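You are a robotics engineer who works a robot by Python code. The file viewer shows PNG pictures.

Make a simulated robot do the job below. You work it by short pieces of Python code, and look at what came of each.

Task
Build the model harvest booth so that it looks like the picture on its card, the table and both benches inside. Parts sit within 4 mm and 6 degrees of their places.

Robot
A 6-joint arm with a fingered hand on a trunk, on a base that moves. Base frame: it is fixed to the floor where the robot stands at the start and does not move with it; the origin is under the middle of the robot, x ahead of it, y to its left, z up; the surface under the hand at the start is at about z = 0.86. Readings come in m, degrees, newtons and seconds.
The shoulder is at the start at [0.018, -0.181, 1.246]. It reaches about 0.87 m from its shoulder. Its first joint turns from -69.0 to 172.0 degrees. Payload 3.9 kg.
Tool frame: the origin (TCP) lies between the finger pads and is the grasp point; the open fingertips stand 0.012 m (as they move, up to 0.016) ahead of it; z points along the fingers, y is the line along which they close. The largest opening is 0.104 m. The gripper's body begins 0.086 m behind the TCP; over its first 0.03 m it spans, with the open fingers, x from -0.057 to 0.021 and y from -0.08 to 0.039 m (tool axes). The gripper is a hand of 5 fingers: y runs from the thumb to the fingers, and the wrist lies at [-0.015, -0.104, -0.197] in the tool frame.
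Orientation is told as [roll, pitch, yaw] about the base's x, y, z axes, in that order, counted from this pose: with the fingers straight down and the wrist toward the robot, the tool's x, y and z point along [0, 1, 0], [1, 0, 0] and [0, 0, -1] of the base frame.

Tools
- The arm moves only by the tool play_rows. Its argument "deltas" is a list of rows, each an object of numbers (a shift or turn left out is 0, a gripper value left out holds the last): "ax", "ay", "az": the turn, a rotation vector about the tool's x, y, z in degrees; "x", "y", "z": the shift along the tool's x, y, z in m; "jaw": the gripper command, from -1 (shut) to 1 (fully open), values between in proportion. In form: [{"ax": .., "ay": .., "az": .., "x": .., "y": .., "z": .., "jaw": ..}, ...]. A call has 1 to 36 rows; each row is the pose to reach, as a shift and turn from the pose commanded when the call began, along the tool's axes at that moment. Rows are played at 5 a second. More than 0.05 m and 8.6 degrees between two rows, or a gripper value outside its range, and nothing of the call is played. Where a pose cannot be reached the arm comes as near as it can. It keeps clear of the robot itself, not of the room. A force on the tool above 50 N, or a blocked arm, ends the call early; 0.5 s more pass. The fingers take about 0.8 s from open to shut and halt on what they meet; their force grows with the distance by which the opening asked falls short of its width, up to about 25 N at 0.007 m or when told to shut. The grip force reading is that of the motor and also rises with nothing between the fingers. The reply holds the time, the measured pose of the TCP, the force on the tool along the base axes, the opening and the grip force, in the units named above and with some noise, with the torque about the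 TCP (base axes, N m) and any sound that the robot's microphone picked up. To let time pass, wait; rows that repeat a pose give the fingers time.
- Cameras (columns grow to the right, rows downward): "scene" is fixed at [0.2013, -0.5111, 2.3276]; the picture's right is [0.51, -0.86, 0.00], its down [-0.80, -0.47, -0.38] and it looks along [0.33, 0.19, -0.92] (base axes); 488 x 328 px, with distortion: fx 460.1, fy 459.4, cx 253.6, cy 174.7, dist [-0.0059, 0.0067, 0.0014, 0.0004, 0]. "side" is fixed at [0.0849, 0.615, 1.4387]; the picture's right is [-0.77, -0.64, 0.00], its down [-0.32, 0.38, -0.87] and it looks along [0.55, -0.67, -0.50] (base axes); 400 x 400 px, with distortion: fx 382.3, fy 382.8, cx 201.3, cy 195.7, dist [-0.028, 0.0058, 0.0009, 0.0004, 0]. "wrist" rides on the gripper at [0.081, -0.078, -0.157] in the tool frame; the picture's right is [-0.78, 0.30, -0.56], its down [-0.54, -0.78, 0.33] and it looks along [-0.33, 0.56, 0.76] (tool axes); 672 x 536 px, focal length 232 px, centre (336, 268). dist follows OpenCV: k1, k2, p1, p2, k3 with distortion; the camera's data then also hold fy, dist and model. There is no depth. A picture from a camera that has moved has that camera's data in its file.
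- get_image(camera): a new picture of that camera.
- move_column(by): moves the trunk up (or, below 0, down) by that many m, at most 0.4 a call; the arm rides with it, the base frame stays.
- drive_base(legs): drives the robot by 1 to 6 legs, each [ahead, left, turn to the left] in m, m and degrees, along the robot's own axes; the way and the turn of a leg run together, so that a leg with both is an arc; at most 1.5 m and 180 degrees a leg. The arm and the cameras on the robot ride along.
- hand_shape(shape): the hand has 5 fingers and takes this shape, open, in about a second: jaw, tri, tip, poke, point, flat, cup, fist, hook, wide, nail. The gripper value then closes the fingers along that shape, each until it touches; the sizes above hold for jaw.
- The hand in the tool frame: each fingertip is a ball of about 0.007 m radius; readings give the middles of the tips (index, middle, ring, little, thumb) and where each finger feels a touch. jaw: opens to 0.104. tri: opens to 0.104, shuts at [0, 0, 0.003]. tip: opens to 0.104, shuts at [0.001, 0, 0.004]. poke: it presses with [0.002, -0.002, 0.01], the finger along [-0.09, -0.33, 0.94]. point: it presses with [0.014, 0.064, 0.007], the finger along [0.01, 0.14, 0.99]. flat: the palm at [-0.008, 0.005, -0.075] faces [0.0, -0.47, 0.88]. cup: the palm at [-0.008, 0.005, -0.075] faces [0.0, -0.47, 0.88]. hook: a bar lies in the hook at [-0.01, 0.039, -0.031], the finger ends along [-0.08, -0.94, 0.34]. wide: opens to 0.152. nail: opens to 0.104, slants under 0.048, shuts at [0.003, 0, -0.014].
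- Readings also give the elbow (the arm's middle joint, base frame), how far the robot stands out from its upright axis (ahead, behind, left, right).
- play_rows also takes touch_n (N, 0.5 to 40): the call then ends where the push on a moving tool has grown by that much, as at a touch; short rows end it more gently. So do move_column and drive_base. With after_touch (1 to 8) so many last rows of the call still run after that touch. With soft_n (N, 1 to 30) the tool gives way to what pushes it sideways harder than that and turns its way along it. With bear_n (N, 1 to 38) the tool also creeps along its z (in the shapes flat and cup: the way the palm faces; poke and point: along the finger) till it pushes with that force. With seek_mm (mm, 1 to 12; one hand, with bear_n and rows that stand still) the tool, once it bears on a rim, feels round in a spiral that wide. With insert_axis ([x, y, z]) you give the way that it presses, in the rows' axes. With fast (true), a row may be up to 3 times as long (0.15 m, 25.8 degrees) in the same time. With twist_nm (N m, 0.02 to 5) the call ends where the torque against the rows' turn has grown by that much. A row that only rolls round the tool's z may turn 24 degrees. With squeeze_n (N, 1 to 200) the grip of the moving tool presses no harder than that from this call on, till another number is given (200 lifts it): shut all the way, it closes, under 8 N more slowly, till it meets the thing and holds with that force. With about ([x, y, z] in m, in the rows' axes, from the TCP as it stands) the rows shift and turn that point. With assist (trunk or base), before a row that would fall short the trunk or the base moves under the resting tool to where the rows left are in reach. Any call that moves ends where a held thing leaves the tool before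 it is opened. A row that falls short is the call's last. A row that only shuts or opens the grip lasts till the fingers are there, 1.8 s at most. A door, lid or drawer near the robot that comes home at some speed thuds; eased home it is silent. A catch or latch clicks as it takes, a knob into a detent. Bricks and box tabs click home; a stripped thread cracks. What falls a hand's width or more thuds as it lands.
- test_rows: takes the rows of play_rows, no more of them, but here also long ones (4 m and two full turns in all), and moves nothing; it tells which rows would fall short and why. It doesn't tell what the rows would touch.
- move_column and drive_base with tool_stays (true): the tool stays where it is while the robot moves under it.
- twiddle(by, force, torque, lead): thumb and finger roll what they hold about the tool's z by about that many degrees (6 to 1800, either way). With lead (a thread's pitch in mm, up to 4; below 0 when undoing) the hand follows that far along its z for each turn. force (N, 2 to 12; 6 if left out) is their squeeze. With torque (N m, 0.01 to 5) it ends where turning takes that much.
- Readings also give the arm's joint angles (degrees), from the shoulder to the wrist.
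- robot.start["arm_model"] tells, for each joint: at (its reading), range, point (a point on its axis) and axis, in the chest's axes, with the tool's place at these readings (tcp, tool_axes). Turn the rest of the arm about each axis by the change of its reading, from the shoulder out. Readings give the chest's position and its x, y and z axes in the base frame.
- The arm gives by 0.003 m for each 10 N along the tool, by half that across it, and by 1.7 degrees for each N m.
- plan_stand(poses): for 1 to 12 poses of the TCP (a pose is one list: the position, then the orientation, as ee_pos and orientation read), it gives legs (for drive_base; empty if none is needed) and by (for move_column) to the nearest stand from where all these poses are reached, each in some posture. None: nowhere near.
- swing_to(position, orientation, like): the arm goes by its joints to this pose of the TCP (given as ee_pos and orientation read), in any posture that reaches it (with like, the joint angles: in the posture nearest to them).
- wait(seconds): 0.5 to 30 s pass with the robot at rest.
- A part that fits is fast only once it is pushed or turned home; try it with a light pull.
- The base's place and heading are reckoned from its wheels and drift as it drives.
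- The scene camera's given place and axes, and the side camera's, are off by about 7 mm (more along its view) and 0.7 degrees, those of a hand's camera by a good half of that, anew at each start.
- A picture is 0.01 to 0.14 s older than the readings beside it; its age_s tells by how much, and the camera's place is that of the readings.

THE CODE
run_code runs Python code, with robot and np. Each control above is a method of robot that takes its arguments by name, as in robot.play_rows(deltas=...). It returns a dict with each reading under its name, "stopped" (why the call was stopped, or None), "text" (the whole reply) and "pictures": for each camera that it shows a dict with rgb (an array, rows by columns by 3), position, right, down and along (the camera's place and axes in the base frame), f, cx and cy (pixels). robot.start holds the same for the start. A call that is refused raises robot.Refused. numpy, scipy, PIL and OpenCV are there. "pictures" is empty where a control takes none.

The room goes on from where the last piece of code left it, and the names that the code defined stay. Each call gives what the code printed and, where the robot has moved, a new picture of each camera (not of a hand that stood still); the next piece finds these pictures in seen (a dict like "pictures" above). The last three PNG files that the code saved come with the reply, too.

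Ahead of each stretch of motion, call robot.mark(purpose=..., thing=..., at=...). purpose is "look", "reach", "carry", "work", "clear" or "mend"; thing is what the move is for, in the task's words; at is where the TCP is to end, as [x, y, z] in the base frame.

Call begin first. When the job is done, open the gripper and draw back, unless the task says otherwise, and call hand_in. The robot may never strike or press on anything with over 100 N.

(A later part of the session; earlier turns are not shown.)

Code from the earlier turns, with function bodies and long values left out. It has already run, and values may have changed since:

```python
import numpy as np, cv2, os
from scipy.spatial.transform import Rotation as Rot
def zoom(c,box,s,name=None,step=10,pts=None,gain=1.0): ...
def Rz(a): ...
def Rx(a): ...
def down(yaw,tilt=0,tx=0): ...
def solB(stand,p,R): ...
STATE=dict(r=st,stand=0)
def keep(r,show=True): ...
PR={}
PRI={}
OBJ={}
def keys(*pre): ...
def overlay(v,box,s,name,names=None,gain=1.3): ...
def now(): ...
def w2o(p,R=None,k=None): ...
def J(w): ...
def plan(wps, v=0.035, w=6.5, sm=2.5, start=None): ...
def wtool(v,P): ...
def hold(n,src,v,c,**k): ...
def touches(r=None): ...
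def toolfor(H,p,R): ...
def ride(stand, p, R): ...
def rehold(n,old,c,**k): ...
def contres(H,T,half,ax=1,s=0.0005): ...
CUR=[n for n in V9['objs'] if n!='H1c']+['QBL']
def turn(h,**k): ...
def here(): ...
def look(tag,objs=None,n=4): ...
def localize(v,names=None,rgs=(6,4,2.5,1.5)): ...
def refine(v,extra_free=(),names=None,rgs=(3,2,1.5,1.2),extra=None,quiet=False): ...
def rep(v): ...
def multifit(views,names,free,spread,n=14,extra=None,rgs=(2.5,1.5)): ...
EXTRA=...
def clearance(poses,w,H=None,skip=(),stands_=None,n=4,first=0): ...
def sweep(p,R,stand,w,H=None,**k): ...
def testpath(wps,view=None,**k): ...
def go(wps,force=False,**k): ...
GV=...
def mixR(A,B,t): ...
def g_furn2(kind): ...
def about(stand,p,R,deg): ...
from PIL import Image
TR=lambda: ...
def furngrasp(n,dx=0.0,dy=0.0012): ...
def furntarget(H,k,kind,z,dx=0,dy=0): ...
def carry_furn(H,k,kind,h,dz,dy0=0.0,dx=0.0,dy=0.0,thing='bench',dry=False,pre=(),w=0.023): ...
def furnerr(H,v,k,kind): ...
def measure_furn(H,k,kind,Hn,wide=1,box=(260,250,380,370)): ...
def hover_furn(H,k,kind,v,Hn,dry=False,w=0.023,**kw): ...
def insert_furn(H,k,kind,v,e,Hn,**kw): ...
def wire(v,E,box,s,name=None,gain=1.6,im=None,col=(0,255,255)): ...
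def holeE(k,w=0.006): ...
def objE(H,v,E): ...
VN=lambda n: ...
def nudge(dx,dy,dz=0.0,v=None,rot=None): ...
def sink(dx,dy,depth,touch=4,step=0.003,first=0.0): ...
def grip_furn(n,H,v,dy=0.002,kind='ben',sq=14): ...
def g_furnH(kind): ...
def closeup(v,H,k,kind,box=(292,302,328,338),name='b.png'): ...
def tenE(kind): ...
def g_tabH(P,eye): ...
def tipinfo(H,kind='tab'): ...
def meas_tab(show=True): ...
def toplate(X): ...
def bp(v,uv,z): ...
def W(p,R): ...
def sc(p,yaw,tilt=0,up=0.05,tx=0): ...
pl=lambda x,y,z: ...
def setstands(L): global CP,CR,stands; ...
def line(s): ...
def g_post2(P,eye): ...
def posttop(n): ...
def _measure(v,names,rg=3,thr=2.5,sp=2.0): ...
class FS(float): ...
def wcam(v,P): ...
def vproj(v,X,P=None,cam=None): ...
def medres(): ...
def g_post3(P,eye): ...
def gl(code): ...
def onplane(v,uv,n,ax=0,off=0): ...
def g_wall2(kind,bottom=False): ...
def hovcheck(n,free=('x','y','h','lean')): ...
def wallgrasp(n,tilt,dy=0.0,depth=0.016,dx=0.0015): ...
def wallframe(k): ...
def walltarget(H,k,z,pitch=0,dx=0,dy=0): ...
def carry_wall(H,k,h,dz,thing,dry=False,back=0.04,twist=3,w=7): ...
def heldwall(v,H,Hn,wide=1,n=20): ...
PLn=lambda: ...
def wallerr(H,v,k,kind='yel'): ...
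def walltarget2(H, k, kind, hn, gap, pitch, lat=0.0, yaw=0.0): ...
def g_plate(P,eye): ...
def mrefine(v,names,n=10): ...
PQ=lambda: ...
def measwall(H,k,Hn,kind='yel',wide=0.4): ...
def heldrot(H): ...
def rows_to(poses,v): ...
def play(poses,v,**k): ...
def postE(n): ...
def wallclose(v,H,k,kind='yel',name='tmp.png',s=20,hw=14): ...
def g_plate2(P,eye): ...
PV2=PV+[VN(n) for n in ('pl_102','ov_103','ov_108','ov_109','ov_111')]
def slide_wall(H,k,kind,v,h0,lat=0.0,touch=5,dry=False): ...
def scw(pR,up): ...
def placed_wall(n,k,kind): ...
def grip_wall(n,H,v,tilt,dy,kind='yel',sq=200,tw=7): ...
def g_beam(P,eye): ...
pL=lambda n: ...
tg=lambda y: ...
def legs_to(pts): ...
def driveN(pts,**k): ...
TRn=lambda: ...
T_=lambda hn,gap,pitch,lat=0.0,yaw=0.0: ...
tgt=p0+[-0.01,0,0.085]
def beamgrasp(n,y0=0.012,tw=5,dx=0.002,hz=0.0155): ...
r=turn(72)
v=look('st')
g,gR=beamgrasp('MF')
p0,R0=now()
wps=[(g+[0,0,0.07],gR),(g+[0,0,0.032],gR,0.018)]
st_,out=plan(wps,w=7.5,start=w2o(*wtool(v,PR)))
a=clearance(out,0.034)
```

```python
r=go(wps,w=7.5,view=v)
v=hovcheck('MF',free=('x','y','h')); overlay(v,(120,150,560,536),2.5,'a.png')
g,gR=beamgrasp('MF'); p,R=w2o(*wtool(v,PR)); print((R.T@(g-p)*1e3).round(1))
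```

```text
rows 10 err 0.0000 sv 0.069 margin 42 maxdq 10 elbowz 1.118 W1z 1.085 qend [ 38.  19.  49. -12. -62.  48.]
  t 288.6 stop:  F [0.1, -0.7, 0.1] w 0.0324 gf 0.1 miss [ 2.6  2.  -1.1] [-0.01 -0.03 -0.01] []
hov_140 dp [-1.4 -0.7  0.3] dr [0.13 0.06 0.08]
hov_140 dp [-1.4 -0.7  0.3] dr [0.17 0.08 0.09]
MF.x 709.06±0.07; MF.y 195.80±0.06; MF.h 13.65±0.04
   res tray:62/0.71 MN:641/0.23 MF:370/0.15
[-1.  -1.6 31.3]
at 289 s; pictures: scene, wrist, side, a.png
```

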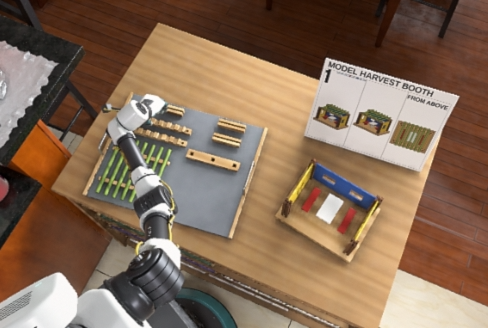

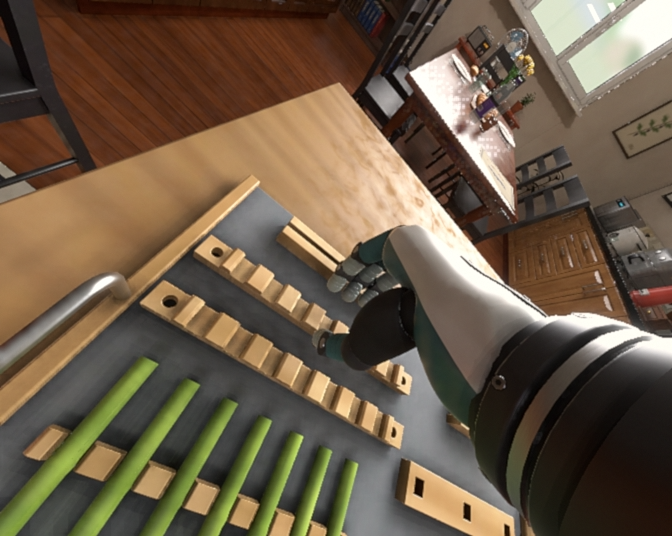

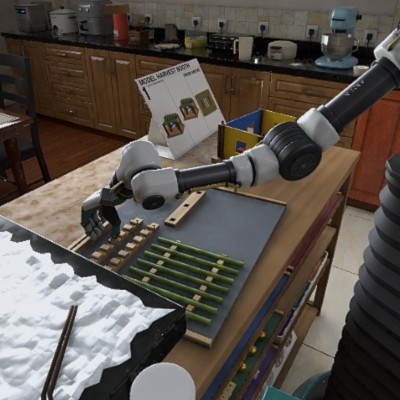

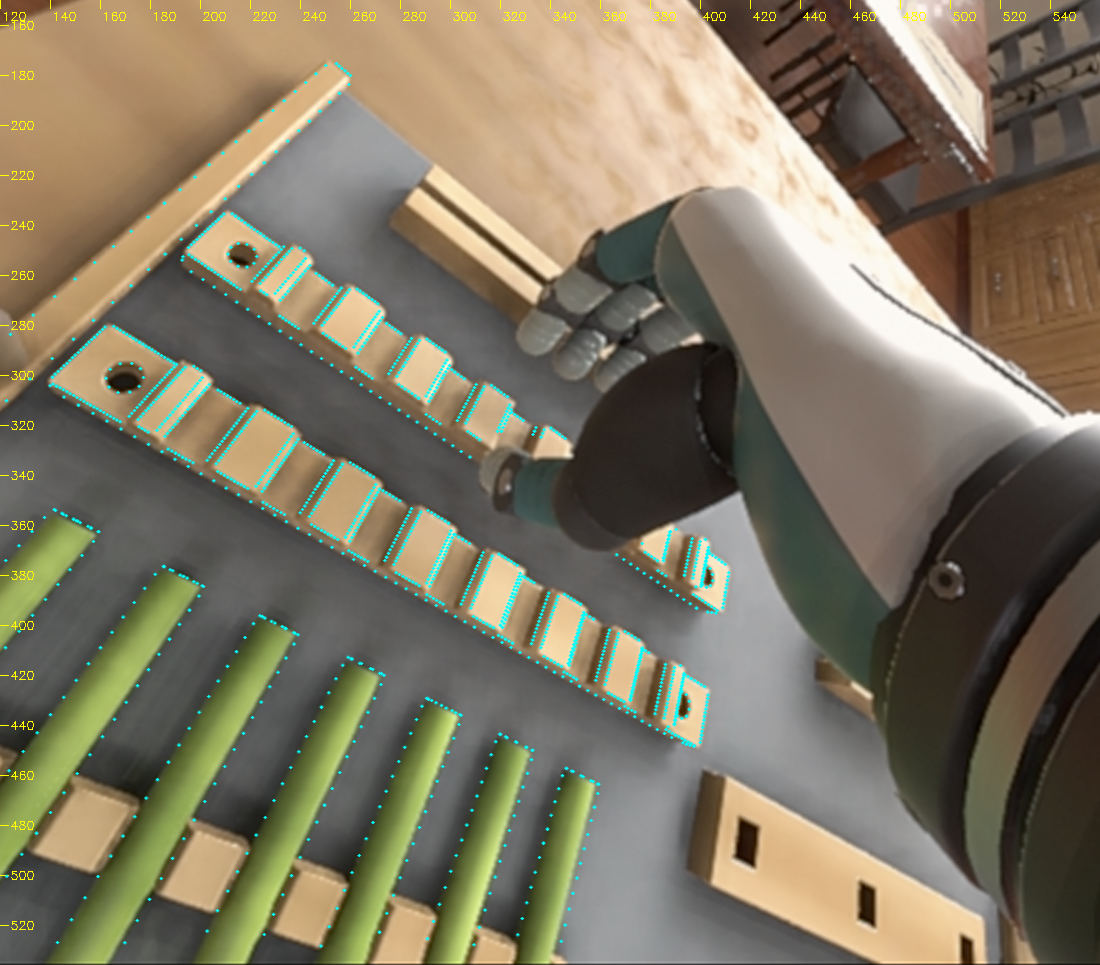

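```python
BC=np.array([0,0.008,0.012])
def grip_beam(n,H,v,sq=14,**k):
    g,gR=beamgrasp(n,**k)
    r=go([(g+[0,0,0.022],gR,0.005),(g,gR,0.005)],sm=1,view=v,touch_n=3)
    print(touches()); assert r['stopped'] is None
    v=look('low'); refine(v,names=TRn(),quiet=True); p,R=w2o(*wtool(v,PR)); e=R.T@(beamgrasp(n,**k)[0]-p); print('grasp point in tool',(e*1e3).round(1)); GV.append(v)
    assert abs(e[2])<0.0025
    c=dict(jaw=-1,y=float(np.clip(e[1],-0.003,0.003)),z=float(e[2]))
    r=keep(robot.play_rows(deltas=[c,c,c],squeeze_n=sq),False); STATE['pred']=None; T=touches(); print('grip',r['gripper_width'],r['grasp_force'],r['ft_force'],r['torque'],T); print(np.array(r['fingertips']))
    CUR.remove(n); v=look('grip'); refine(v,names=TRn(),quiet=True)
    hold(H,n,v,BC); v['objs'].append(H)
    multifit([v],[H],keys(H),dict(x=.001,y=.0015,z=.0007,rx=1.5,ry=.5,rz=1.5),extra=contres(H,T,0,ax=0)); rep(v)
    overlay(v,(150,200,450,420),3.7,'a.png',names=[H],gain=1.2); return v
v=grip_beam('MF','HM1',v)
```

```text
rows 7 err 0.0001 sv 0.059 margin 39 maxdq 1 elbowz 1.120 W1z 1.052 qend [ 39.  18.  41. -13. -55.  50.]
  t 290.6 stop:  F [-0.1, -0.2, 0.1] w 0.0324 gf 0.1 miss [-2.2 -0.7 -1.3] [-0.09 -0.04  0.08] []
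[None, None, None, None, None]
low_141 dp [1.6 0.3 1.6] dr [0.22 0.09 0.05]
grasp point in tool [0.2 0.7 0.4]
grip 0.0152 14.2 [-0.3, -0.5, -0.7] [-0.01, -0.03, 0.01] [[0.0055, 0.0118, 0.0036], [-0.0092, 0.0087, 0.0044], [-0.0266, 0.0059, -0.0001], None, [0.0012, -0.0089, 0.0029]]
[[ 0.0063  0.0172  0.0032]
 [-0.0107  0.0134  0.0051]
 [-0.0278  0.0118  0.0001]
 [-0.0423  0.0118 -0.0119]
 [ 0.0016 -0.0143  0.0029]]
grip_142 dp [-1.6 -0.6  1.3] dr [0.09 0.03 0.  ]
   score 3.11 HM1.x 0.81±0.05; HM1.rx 0.17±0.75; HM1.y 2.04±0.13; HM1.ry -0.25±0.14; HM1.z 0.20±0.16; HM1.rz 2.07±0.08
   res tray:53/0.92 MN:720/0.23 HM1:254/0.40
at 292 s; pictures: scene, wrist, side, a.png
```

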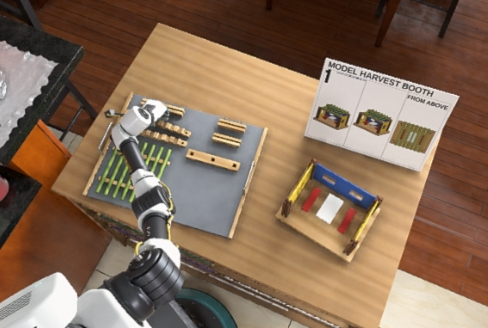

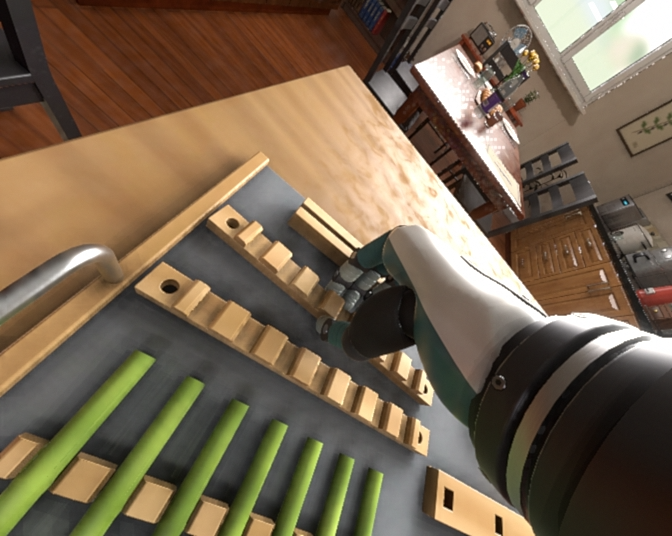

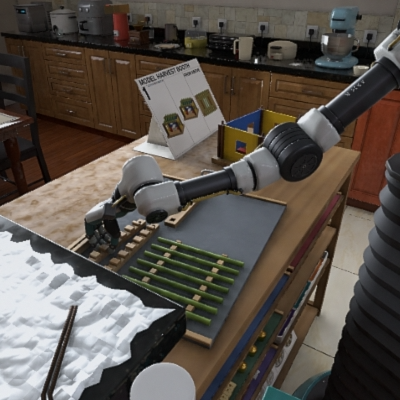

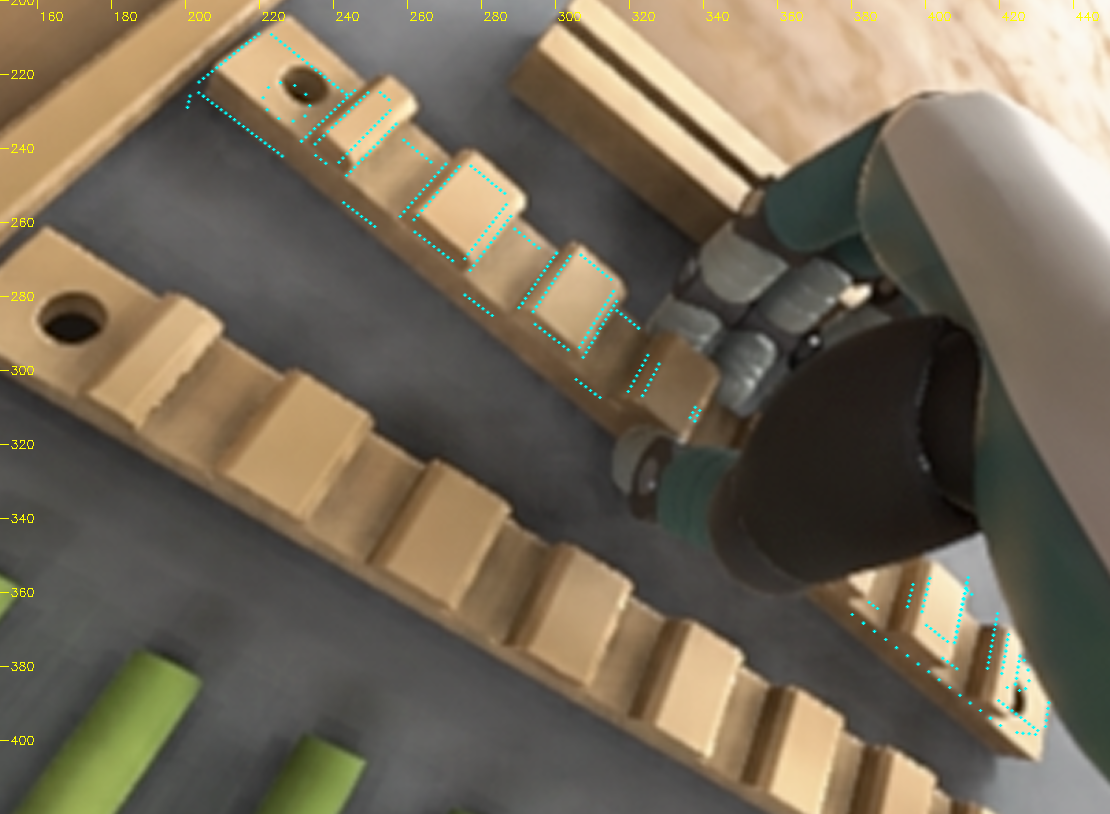

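```python
def heldbeam(v,H,Hn,wide=1,n=20,rz0=0):
    rehold(Hn,H,BC,sp=0.002,sr=4*wide); PR[Hn+'.rz']=rz0; v['objs']=[m for m in v['objs'] if m[0]!='H']+[Hn]
    multifit([v],[Hn],keys(Hn),dict(x=.0007,y=.0007,z=.0005,rx=2*wide,ry=1*wide,rz=1.2*wide),n=n,extra=contres(Hn,touches(),0,ax=0,s=0.001),rgs=(3,2,1.5)); rep(v)
    a,B=OBJ[Hn]['loc'](PR); print('   in tool',(a*1e3).round(1),'axis',B[:,1].round(3),'up',B[:,2].round(3))
heldbeam(v,'HM1','HM2',rz0=3); overlay(v,(150,200,450,420),3.7,'a.png',names=['HM2'],gain=1.2)
```

```text
score 4.46 HM2.x -0.03±0.05; HM2.rx -0.05±0.34; HM2.y -0.20±0.09; HM2.ry 0.09±0.10; HM2.z -0.23±0.12; HM2.rz 3.02±0.05
   res tray:53/0.92 MN:720/0.23 HM2:350/0.17
   in tool [-10.8  -2.1  15.2] axis [0.984 0.178 0.005] up [ 0.005  0.002 -1.   ]
at 292 s; pictures: a.png
```

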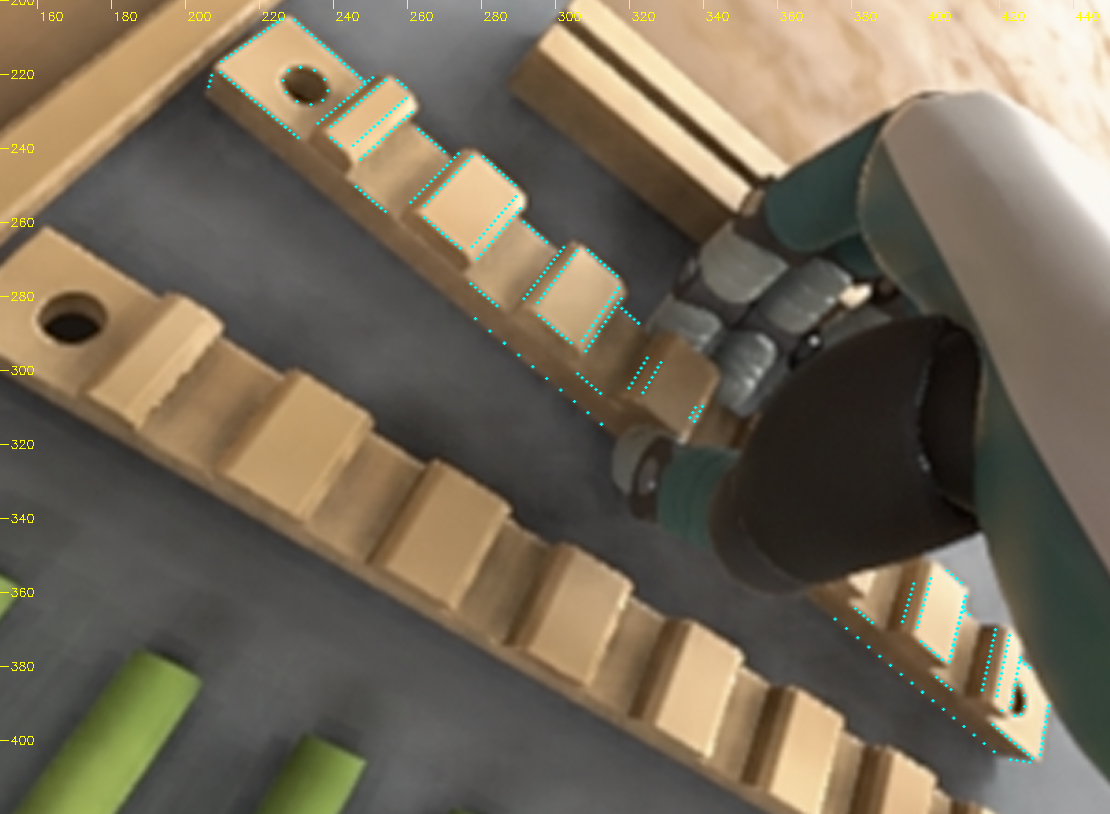

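```python
BP={'B':('QBL','QBR'),'F':('QFL','QFR')}
def ptop(n): a,B=OBJ[n]['pose'](PR); return a+B@[0,0,PR['post.L']]
def beamframe(k):
    A,B_=ptop(BP[k][0]),ptop(BP[k][1]); y=(A-B_)*[1,1,0]; y/=np.linalg.norm(y); return (A+B_)/2,np.c_[np.cross(y,[0,0,1]),y,[0,0,1]]
def beamtarget(H,k,h,dx=0,dy=0,pitch=0):
    q,Q=beamframe(k); return w2o(*toolfor(H,q+Q@[dx,dy,h],Q@Rx(pitch)))
def beamerr(H,v,k):
    p,R=OBJ[H]['pose'](PR,v); q,Q=beamframe(k); out=[Q.T@(p+R@[0,e_*PR['beam.hs']/2,0]-ptop(n)) for e_,n in zip((1,-1),BP[k])]
    rot=np.degrees(Rot.from_matrix(Q.T@R).as_rotvec()); print('near (x,y,h)',(out[0]*1e3).round(2),'far',(out[1]*1e3).round(2),'pitch,roll,yaw',rot.round(2)); return out,rot
def carry_beam(H,k,h,dz=0.036,dry=False,w=7.5):
    stand=(*here(),h); pp,RR=beamtarget(H,k,dz); cp_,cR_=ride(stand,pp,RR); p0,R0=now()
    wps=[(p0+[0,0,0.02],R0,0.01),(p0+[0,0,0.075]+0.15*(cp_-p0)*[1,1,0],mixR(R0,cR_,0.1)),(cp_,cR_)]
    st_,out=plan(wps,w=w); a=clearance(out,0.016,H,first=4); b=sweep(cp_,cR_,stand,0.016,H); ok=testpath(wps,w=w)
    if dry: return
    assert min(a,b)>0.012 and ok
    robot.mark(purpose='carry',thing='notched beam',at=beamtarget(H,k,0)[0].tolist())
    r=go(wps,w=w); print(touches()); assert r['stopped'] is None and touches()[4] is not None
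    u=look('car'); GV.append(u); return u
for h in (14,17,20,23,26):
    s_=(*here(),h); print(h,[None if x is None else (round(float(x[1]),3),round(x[2])) for x in (solB(s_,*beamtarget('HM2','B',z)) for z in (0,0.036,0.07))])
print(PR['beam.hs'],np.linalg.norm(ptop('QBL')-ptop('QBR')),np.linalg.norm(ptop('QFL')-ptop('QFR')))
carry_beam('HM2','B',21,dry=True)
```

```text
14 [(0.061, 47), (0.065, 43), (0.067, 39)]
17 [(0.066, 47), (0.069, 42), (0.07, 38)]
20 [(0.068, 46), (0.07, 41), (0.07, 37)]
23 [(0.069, 46), (0.069, 42), (0.068, 37)]
26 [(0.067, 47), (0.065, 43), (0.063, 38)]
0.23004938611598325 0.23002285576921647 0.23022740047741014
   clear: hand-bholder 60mm@4, held-bholder 61mm@4, hand-MN 63mm@4, held-MN 64mm@4
   base gap 0.032   clear: held-QBL 25mm@23, held-QBR 26mm@24, hand-QBL 29mm@20, held-QWB 38mm@23
rows 11 err 0.0001 sv 0.058 margin 39 maxdq 9 elbowz 1.121 W1z 1.053 qend [ 42.  35.  65.  28. -73.  -1.]
   test: every row is in reach
at 292 s; pictures: scene, wrist, side
```

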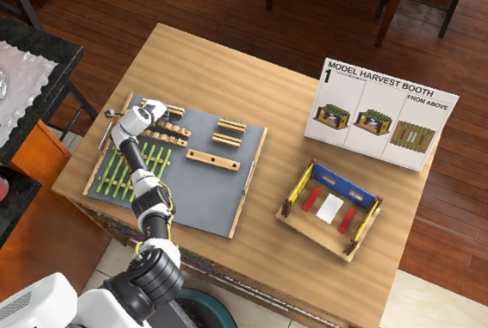

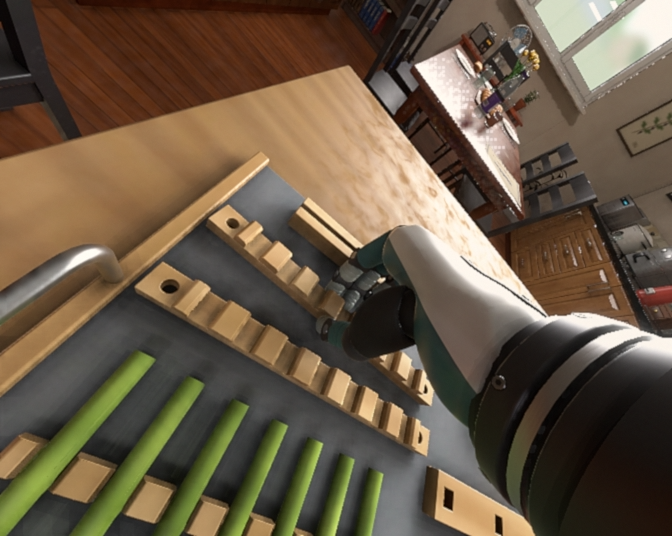

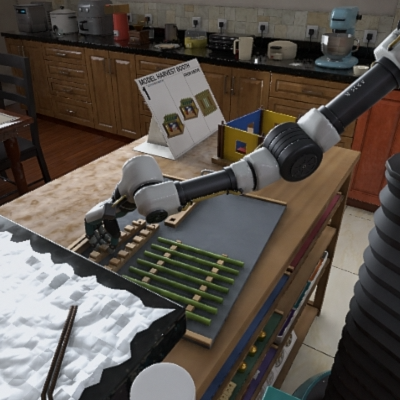

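```python
u=carry_beam('HM2','B',22)
heldbeam(u,'HM2','HM3',wide=1.3); overlay(u,(150,180,450,420),3.7,'a.png',names=['HM3'],gain=1.2)
p0,R0=now(); sweep(p0,R0,(*here(),22),0.016,'HM3')
```

```text
clear: hand-bholder 59mm@4, held-bholder 60mm@4, hand-MN 62mm@4, held-MN 63mm@4
   base gap 0.032   clear: held-QBL 25mm@23, held-QBR 26mm@24, hand-QBL 29mm@20, held-QWB 38mm@23
rows 11 err 0.0001 sv 0.058 margin 39 maxdq 9 elbowz 1.120 W1z 1.053 qend [ 41.  37.  66.  30. -73.  -0.]
   test: every row is in reach
rows 11 err 0.0001 sv 0.058 margin 39 maxdq 9 elbowz 1.120 W1z 1.053 qend [ 41.  37.  66.  30. -73.  -0.]
  t 295.0 stop:  F [-0.1, -0.6, -0.7] w 0.0145 gf 13.7 miss [-1.3 -0.   0.5] [-0.26 -0.17 -0.32] []
[[0.0072, 0.0126, 0.0045], [-0.0106, 0.0085, 0.0043], [-0.0272, 0.0057, -0.0002], None, [0.0002, -0.0099, 0.0035]]
   score 3.87 HM3.x -0.51±0.04; HM3.rx 0.39±0.38; HM3.y -0.21±0.08; HM3.ry -0.53±0.10; HM3.z 0.23±0.13; HM3.rz -0.44±0.05
   res HM3:348/0.22
   in tool [-11.4  -2.4  15.3] axis [0.985 0.17  0.016] up [ 0.014  0.009 -1.   ]
   base gap 0.032   clear: held-QBL 24mm@24, held-QBR 27mm@24, hand-QBL 29mm@20, held-QWL 37mm@24
at 295 s; pictures: scene, wrist, side, a.png
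```

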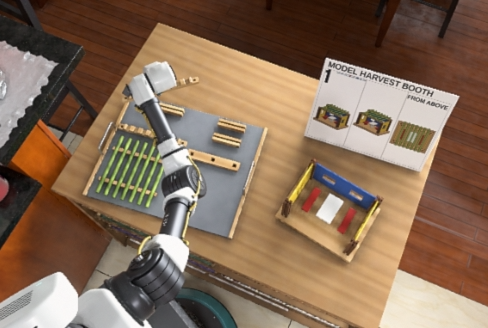

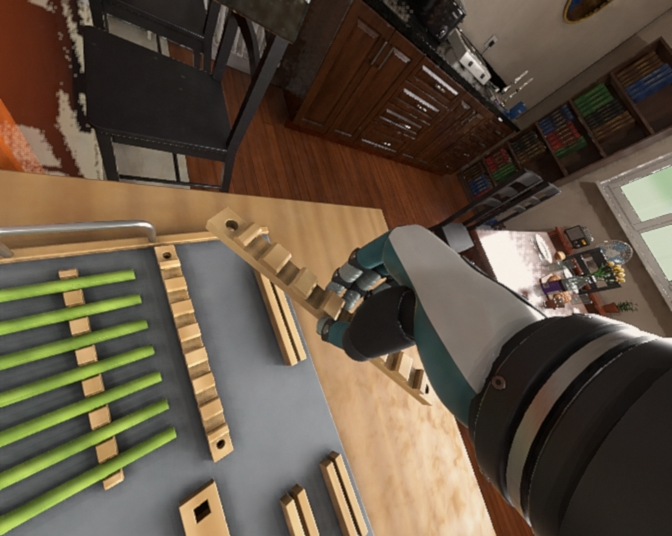

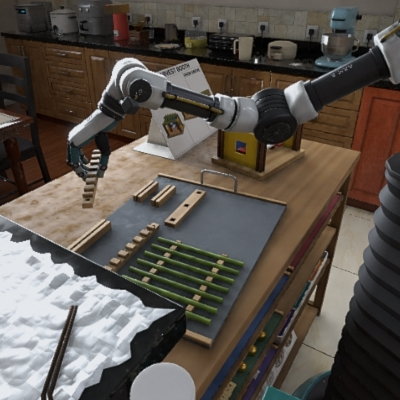

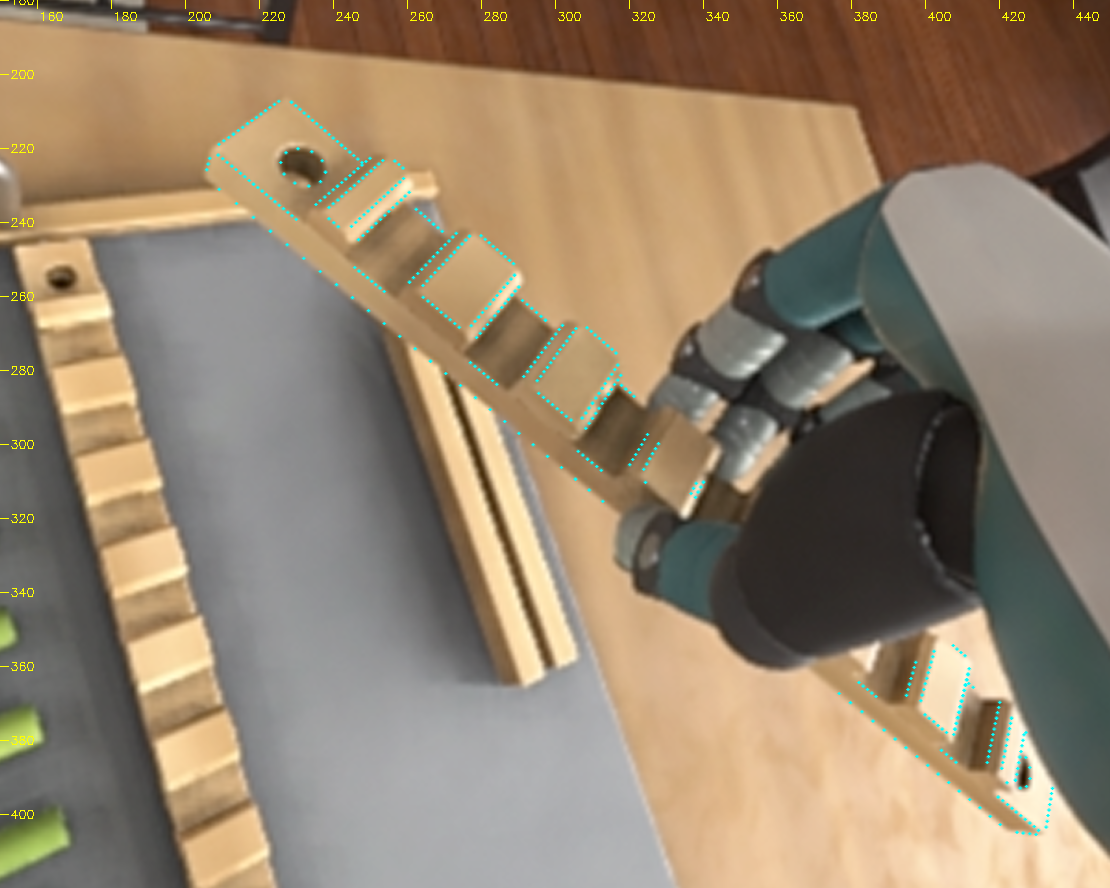

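```python
r=turn(22); print(touches())
v=look('st',CUR+['HM3']); localize(v,PLn(),rgs=(10,7,4,2.5,1.5)); mrefine(v,PQ()); heldbeam(v,'HM3','HM4',wide=0.7,n=12); beamerr('HM4',v,'B'); overlay(v,(150,170,480,450),3.4,'a.png')
```

```text
stopped: None | clock=297.5 ee_pos=[0.7899, -0.4958, 1.0518] orient=[0.1, -0.1, 5.6] ft_for=[-0.6, -1.1, -1.1] torque=[0.05, 0.0, 0.02] grippe=0.0131 grasp_=13.7 joint=[40.1, 36.6, 0.0, 68.1, 28.4, -74.5, 1.4] robot=[0.0588, -0.1973, 21.1]
    touch: [[0.007, 0.0109, 0.0039], [-0.0101, 0.0084, 0.0043], [-0.0272, 0.0067, 0.0], -, [-0.001, -0.0099, 0.0031]]
[[0.007, 0.0109, 0.0039], [-0.0101, 0.0084, 0.0043], [-0.0272, 0.0067, 0.0], None, [-0.001, -0.0099, 0.0031]]
st23.x -0.60±1.06; st23.y 5.05±1.03; st23.h 0.47±0.10; v_st_144.z -0.39±0.08
   res plate:80/0.10 tray:40/0.54 QBL:45/0.52 QBR:41/0.23 QFL:91/0.38 QFR:47/0.29 QB1:120/0.34 QB2:148/0.31 QTB:192/0.48 QWR:258/0.33 QWL:267/0.21 QWB:213/0.17
st_144 dp [ 0.   0.2 -0.7] dr [-0.32  0.01 -0.05]
   res plate:80/0.47 tray:40/1.67 QBL:44/0.41 QBR:39/0.21 QFL:83/0.43 QFR:47/0.17 QB1:120/0.27 QB2:146/0.31 QTB:184/0.51 QWR:252/0.18 QWL:267/0.15 QWB:212/0.17
   score 4.03 HM4.x -0.45±0.05; HM4.rx -0.65±0.35; HM4.y -0.56±0.09; HM4.ry 1.00±0.10; HM4.z -0.20±0.13; HM4.rz -2.72±0.05
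   res plate:80/0.47 tray:40/1.67 QBL:44/0.41 QBR:39/0.21 QFL:83/0.43 QFR:47/0.17 QB1:120/0.27 QB2:146/0.31 QTB:184/0.51 QWR:252/0.18 QWL:267/0.15 QWB:212/0.17 HM4:341/0.27
   in tool [-11.7  -2.4  15.3] axis [ 0.992  0.123 -0.003] up [-0.003 -0.003 -1.   ]
near (x,y,h) [ -9.95 -13.78  36.02] far [ -2.98 -13.7   36.2 ] pitch,roll,yaw [-0.04 -0.13  1.74]
at 297 s; pictures: scene, wrist, side, a.png
```

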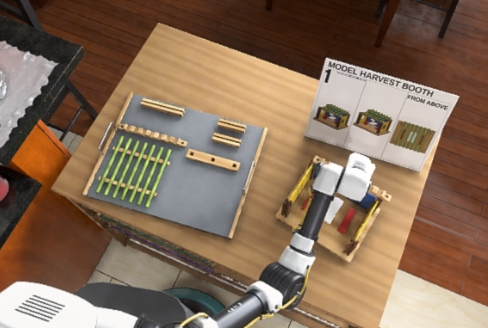

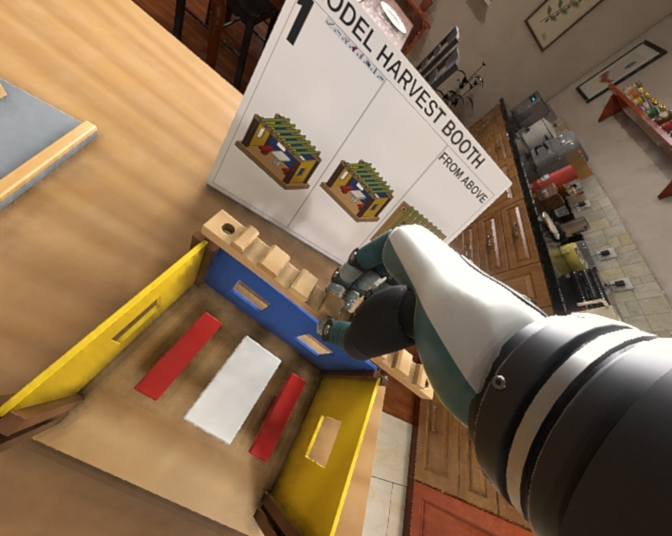

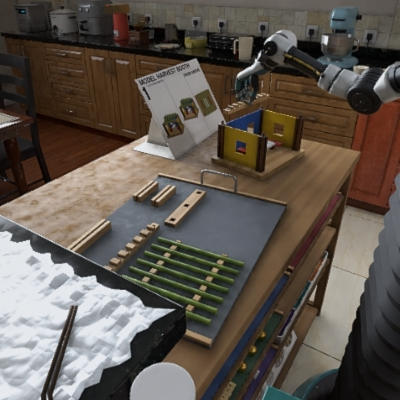

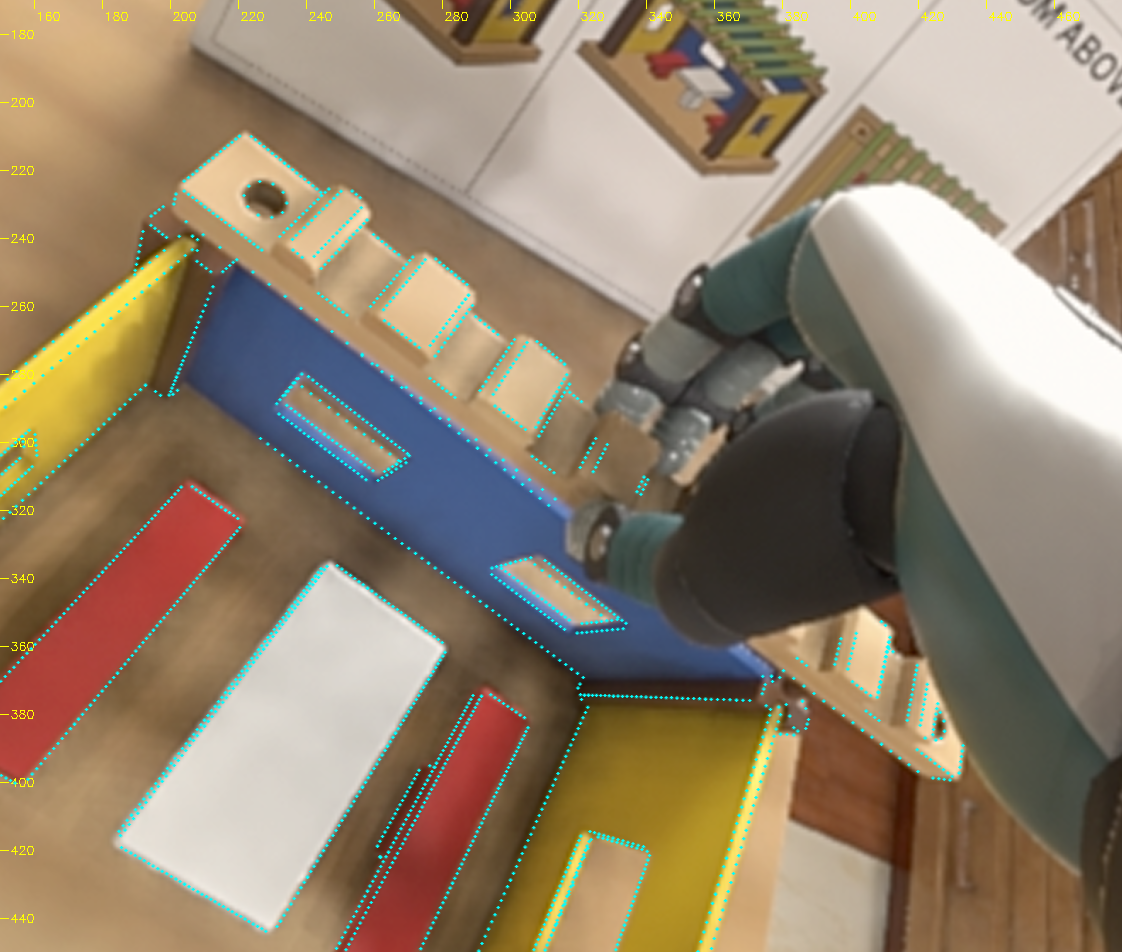

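```python
def measbeam(H,k,Hn,wide=0.7,n=10):
    v=look('ov',CUR+[H])
    for a in 'xyz': PRI[v['nz']+'.r'+a]=(0,0.3); PRI[v['nz']+'.'+a]=(PRI[v['nz']+'.'+a][0],0.002)
    heldbeam(v,H,Hn,wide=wide,n=n); mrefine(v,PQ(),n=6)
    o,rot=beamerr(Hn,v,k); print(touches())
    p,R=OBJ[Hn]['pose'](PR,v); ims=[]
    for e_ in (1,-1):
        cc=vproj(v,(p+R@[0,e_*PR['beam.hs']/2,0])[None])[0].round().astype(int); bx=(cc[0]-28,cc[1]-28,cc[0]+28,cc[1]+28)
        overlay(v,bx,10,'tmp.png',gain=1.4); ims.append(np.vstack([np.array(Image.open('tmp.png')),zoom(v,bx,10,step=10,gain=1.4)]))
    Image.fromarray(np.hstack(ims)).save('tmp.png'); return v,o,rot
H='HM4'
wps=[(*beamtarget(H,'B',0.022),0.009),(*beamtarget(H,'B',0.015),0.005)]
r=go(wps,w=2.0,sm=1.5,view=v,touch_n=3)
v,o,rot=measbeam(H,'B','HM5')
```

```text
rows 5 err 0.0000 sv 0.070 margin 42 maxdq 2 elbowz 1.160 W1z 1.226 qend [ 41.  33.  63.  24. -71.   2.]
  t 299.1 stop:  F [0.2, -0.5, -0.6] w 0.0151 gf 13.8 miss [ 1.8 -0.1 -0. ] [0.44 0.17 0.16] []
   score 4.09 HM5.x 0.13±0.05; HM5.rx -0.58±0.34; HM5.y 0.41±0.09; HM5.ry 0.84±0.09; HM5.z -0.40±0.13; HM5.rz 2.03±0.05
   res HM5:354/0.25
   in tool [-11.4  -2.2  15. ] axis [ 0.987  0.158 -0.019] up [-0.017 -0.013 -1.   ]
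ov_145 dp [-0.5  0.5 -0.6] dr [-0.31  0.07 -0.  ]
   res HM5:354/0.25 QBL:52/0.44 QBR:39/0.20 QFL:93/0.43 QFR:16/0.15 QB1:183/0.37 QB2:167/0.31 QTB:180/0.64 QWR:258/0.17 QWL:265/0.13 QWB:199/0.14
near (x,y,h) [ 5.27  0.81 16.7 ] far [-2.23  0.95 12.61] pitch,roll,yaw [ 1.01 -0.22 -1.87]
[[0.0059, 0.0114, 0.003], [-0.0103, 0.0088, 0.0044], [-0.0256, 0.0065, -0.0005], None, [0.0003, -0.0083, 0.0034]]
at 299 s; pictures: scene, wrist, side, tmp.png
```

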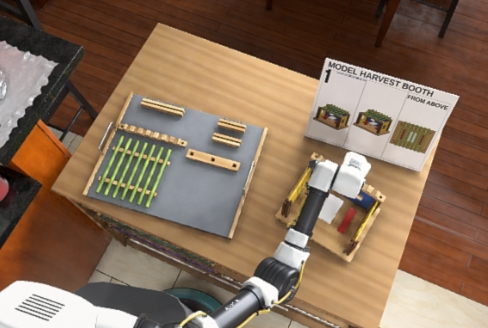

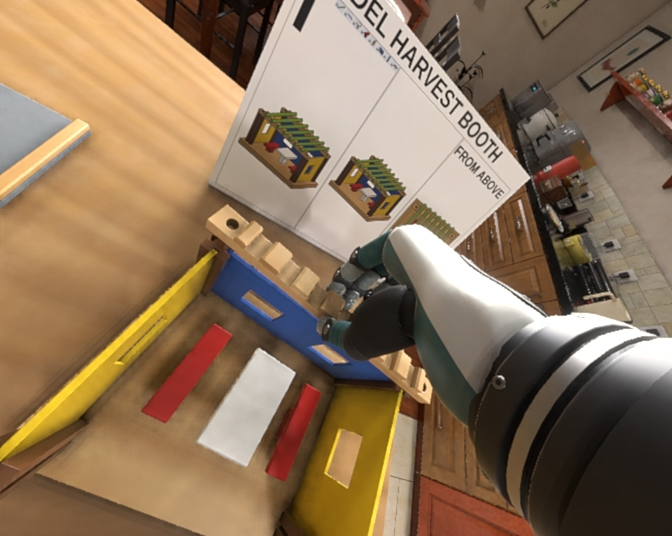

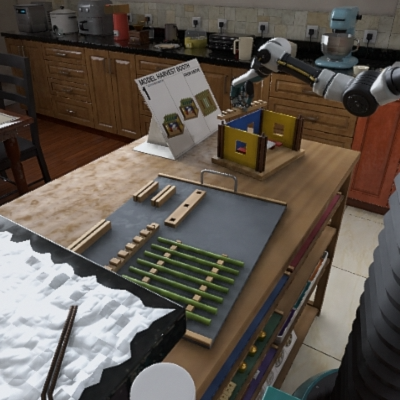

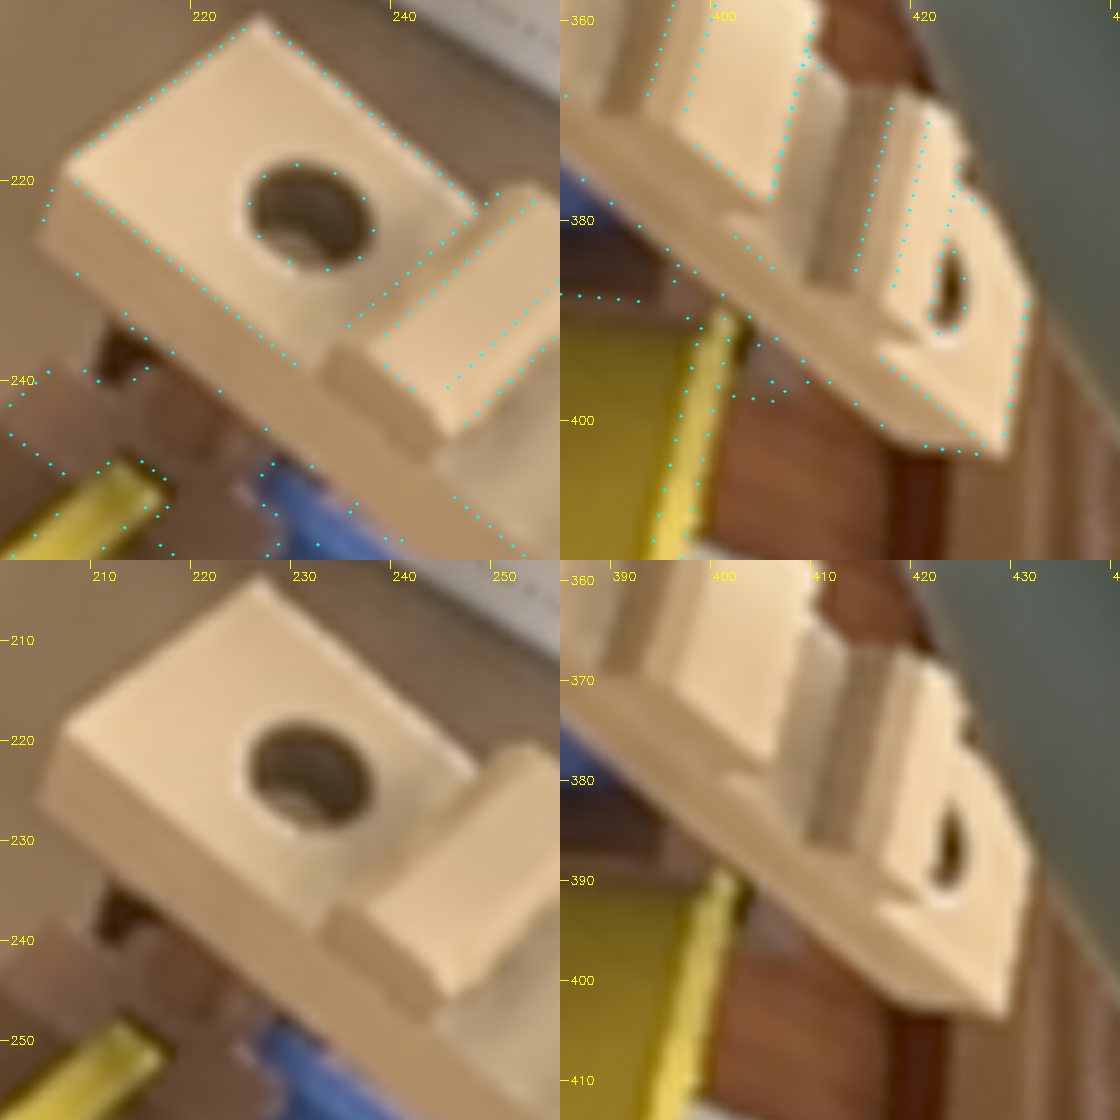

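```python
H='HM5'
T_=lambda h:beamtarget(H,'B',h)
rows=[dict(r_,jaw=-1) for r_ in rows_to([T_(0.0155),T_(0.015),T_(0.0148)],v)]
r=keep(robot.play_rows(deltas=rows,squeeze_n=200),False); STATE['pred']=None; print(r['clock'],r['gripper_width'],r['grasp_force'],r['ft_force'])
v,o,rot=measbeam(H,'B','HM6',wide=1,n=14)
```

```text
300.0 0.0131 25.1 [-0.3, 0.1, -0.6]
   score 4.09 HM6.x 0.32±0.05; HM6.rx 0.64±0.33; HM6.y -0.10±0.09; HM6.ry -1.87±0.10; HM6.z -0.14±0.13; HM6.rz 1.18±0.05
   res HM6:355/0.25
   in tool [-11.4  -2.6  14.6] axis [0.984 0.179 0.015] up [ 0.015 -0.002 -1.   ]
ov_146 dp [-1.1 -0.4 -1.9] dr [-0.23  0.19  0.05]
   res HM6:355/0.25 QBL:47/0.39 QBR:39/0.15 QFL:90/0.45 QFR:23/0.22 QB1:182/0.36 QB2:167/0.24 QTB:183/0.64 QWR:263/0.16 QWL:265/0.15 QWB:171/0.14
near (x,y,h) [ 1.95 -0.45 10.85] far [-4.21 -0.25 18.98] pitch,roll,yaw [-2.02  0.09 -1.54]
[[0.0061, 0.0122, 0.0043], [-0.0099, 0.0084, 0.0038], [-0.0277, 0.005, -0.0009], None, [0.0004, -0.0084, 0.0026]]
at 300 s; pictures: scene, wrist, side, tmp.png
```

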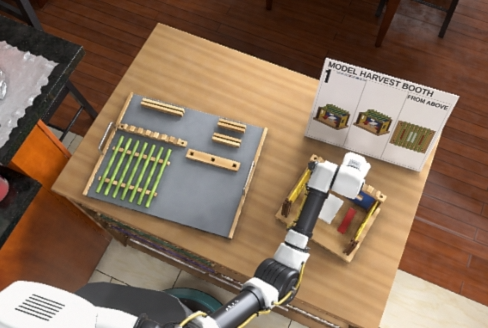

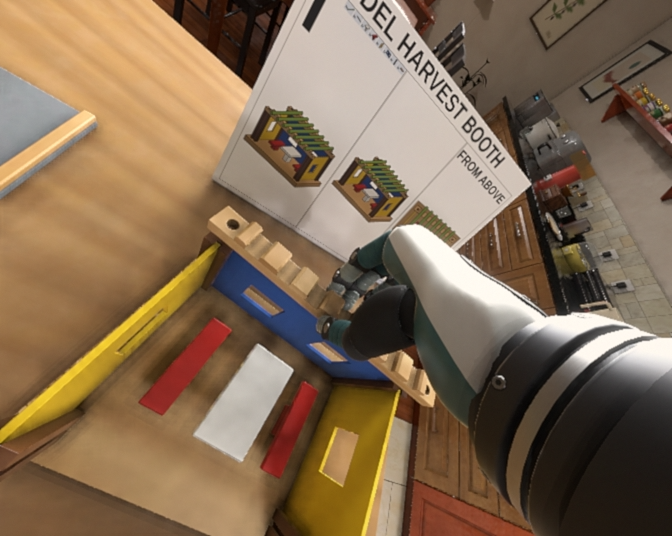

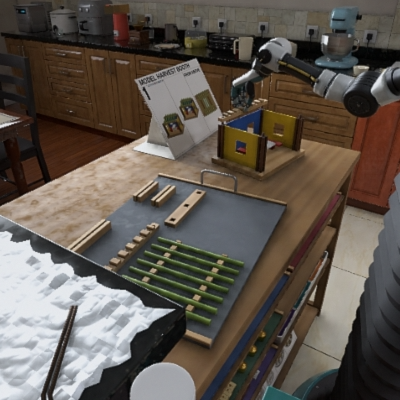

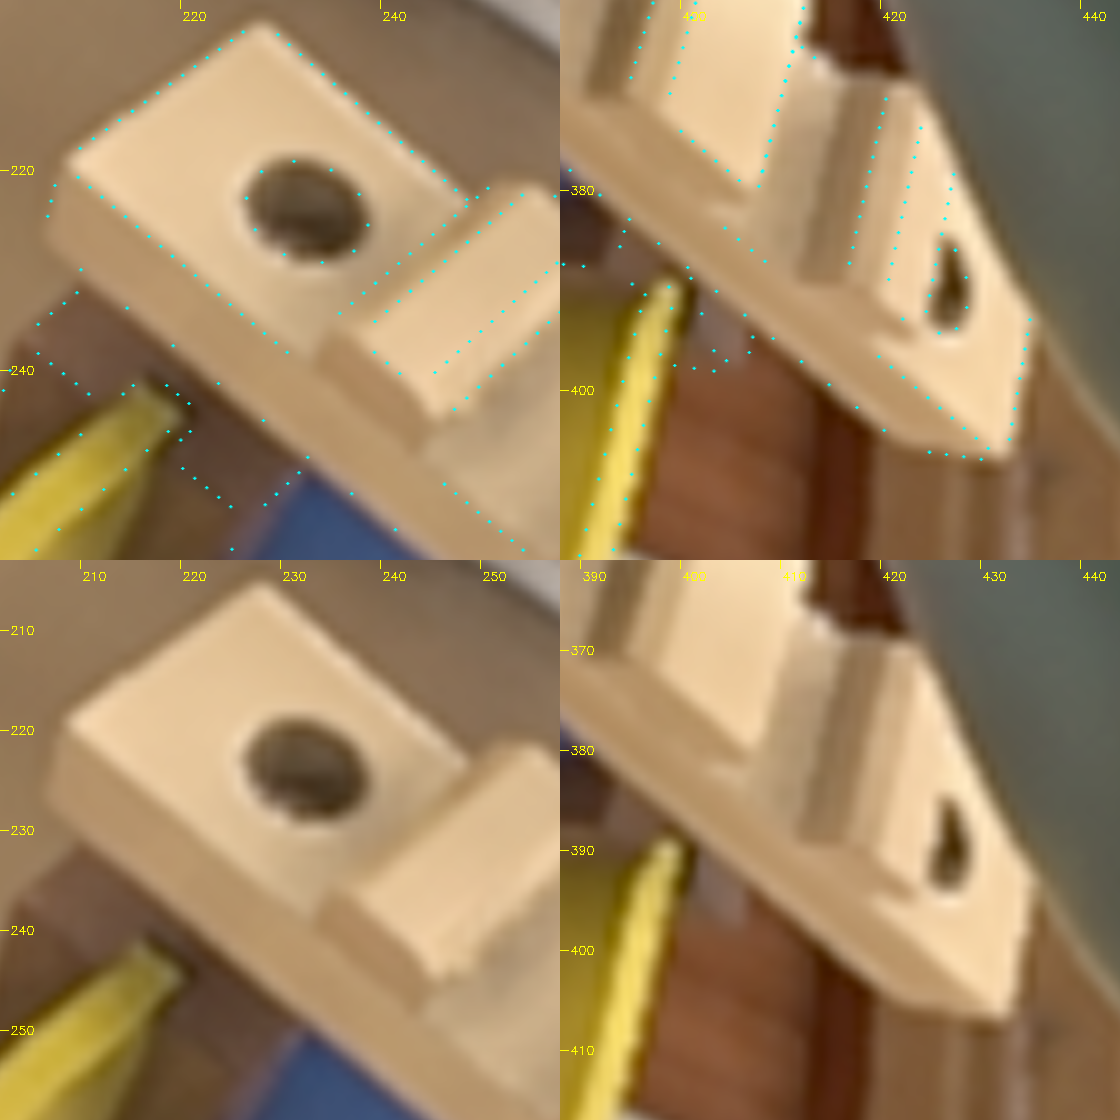

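```python
H='HM6'
def TB(H,k,hn,hf,dx=0): return beamtarget(H,k,(hn+hf)/2*1e-3,dx=dx,pitch=np.degrees((hn-hf)/230))
r=play([TB(H,'B',*x) for x in ((11.5,18),(8.5,15),(6,12),(4,8),(2,4),(0,0.5),(-2,-2),(-3.5,-3.5))],v,touch_n=4)
v,o,rot=measbeam(H,'B','HM7',wide=1,n=14)
```

```text
t 301.8  F [0.3, 0.2, 1.8] T [0.02, 0.0, 0.0]
   score 4.04 HM7.x -0.00±0.05; HM7.rx 0.30±0.34; HM7.y 0.20±0.09; HM7.ry 0.15±0.11; HM7.z 0.11±0.13; HM7.rz 0.10±0.06
   res HM7:336/0.27
   in tool [-11.4  -2.4  14.7] axis [0.984 0.18  0.013] up [ 0.013  0.003 -1.   ]
ov_147 dp [-0.3  0.3 -1. ] dr [-0.36  0.06  0.1 ]
   res HM7:336/0.27 QBL:39/0.41 QBR:41/0.24 QFL:78/0.36 QFR:12/0.33 QB1:193/0.35 QB2:178/0.34 QTB:187/0.65 QWR:261/0.21 QWL:268/0.12 QWB:172/0.13
near (x,y,h) [ 0.44  0.26 -1.7 ] far [-0.03  0.24 -0.12] pitch,roll,yaw [-0.39  0.25 -0.12]
[[0.0057, 0.0123, 0.0046], [-0.0099, 0.009, 0.0043], [-0.0276, 0.0063, -0.001], None, [-0.0005, -0.009, 0.0025]]
at 302 s; pictures: scene, wrist, side, tmp.png
```

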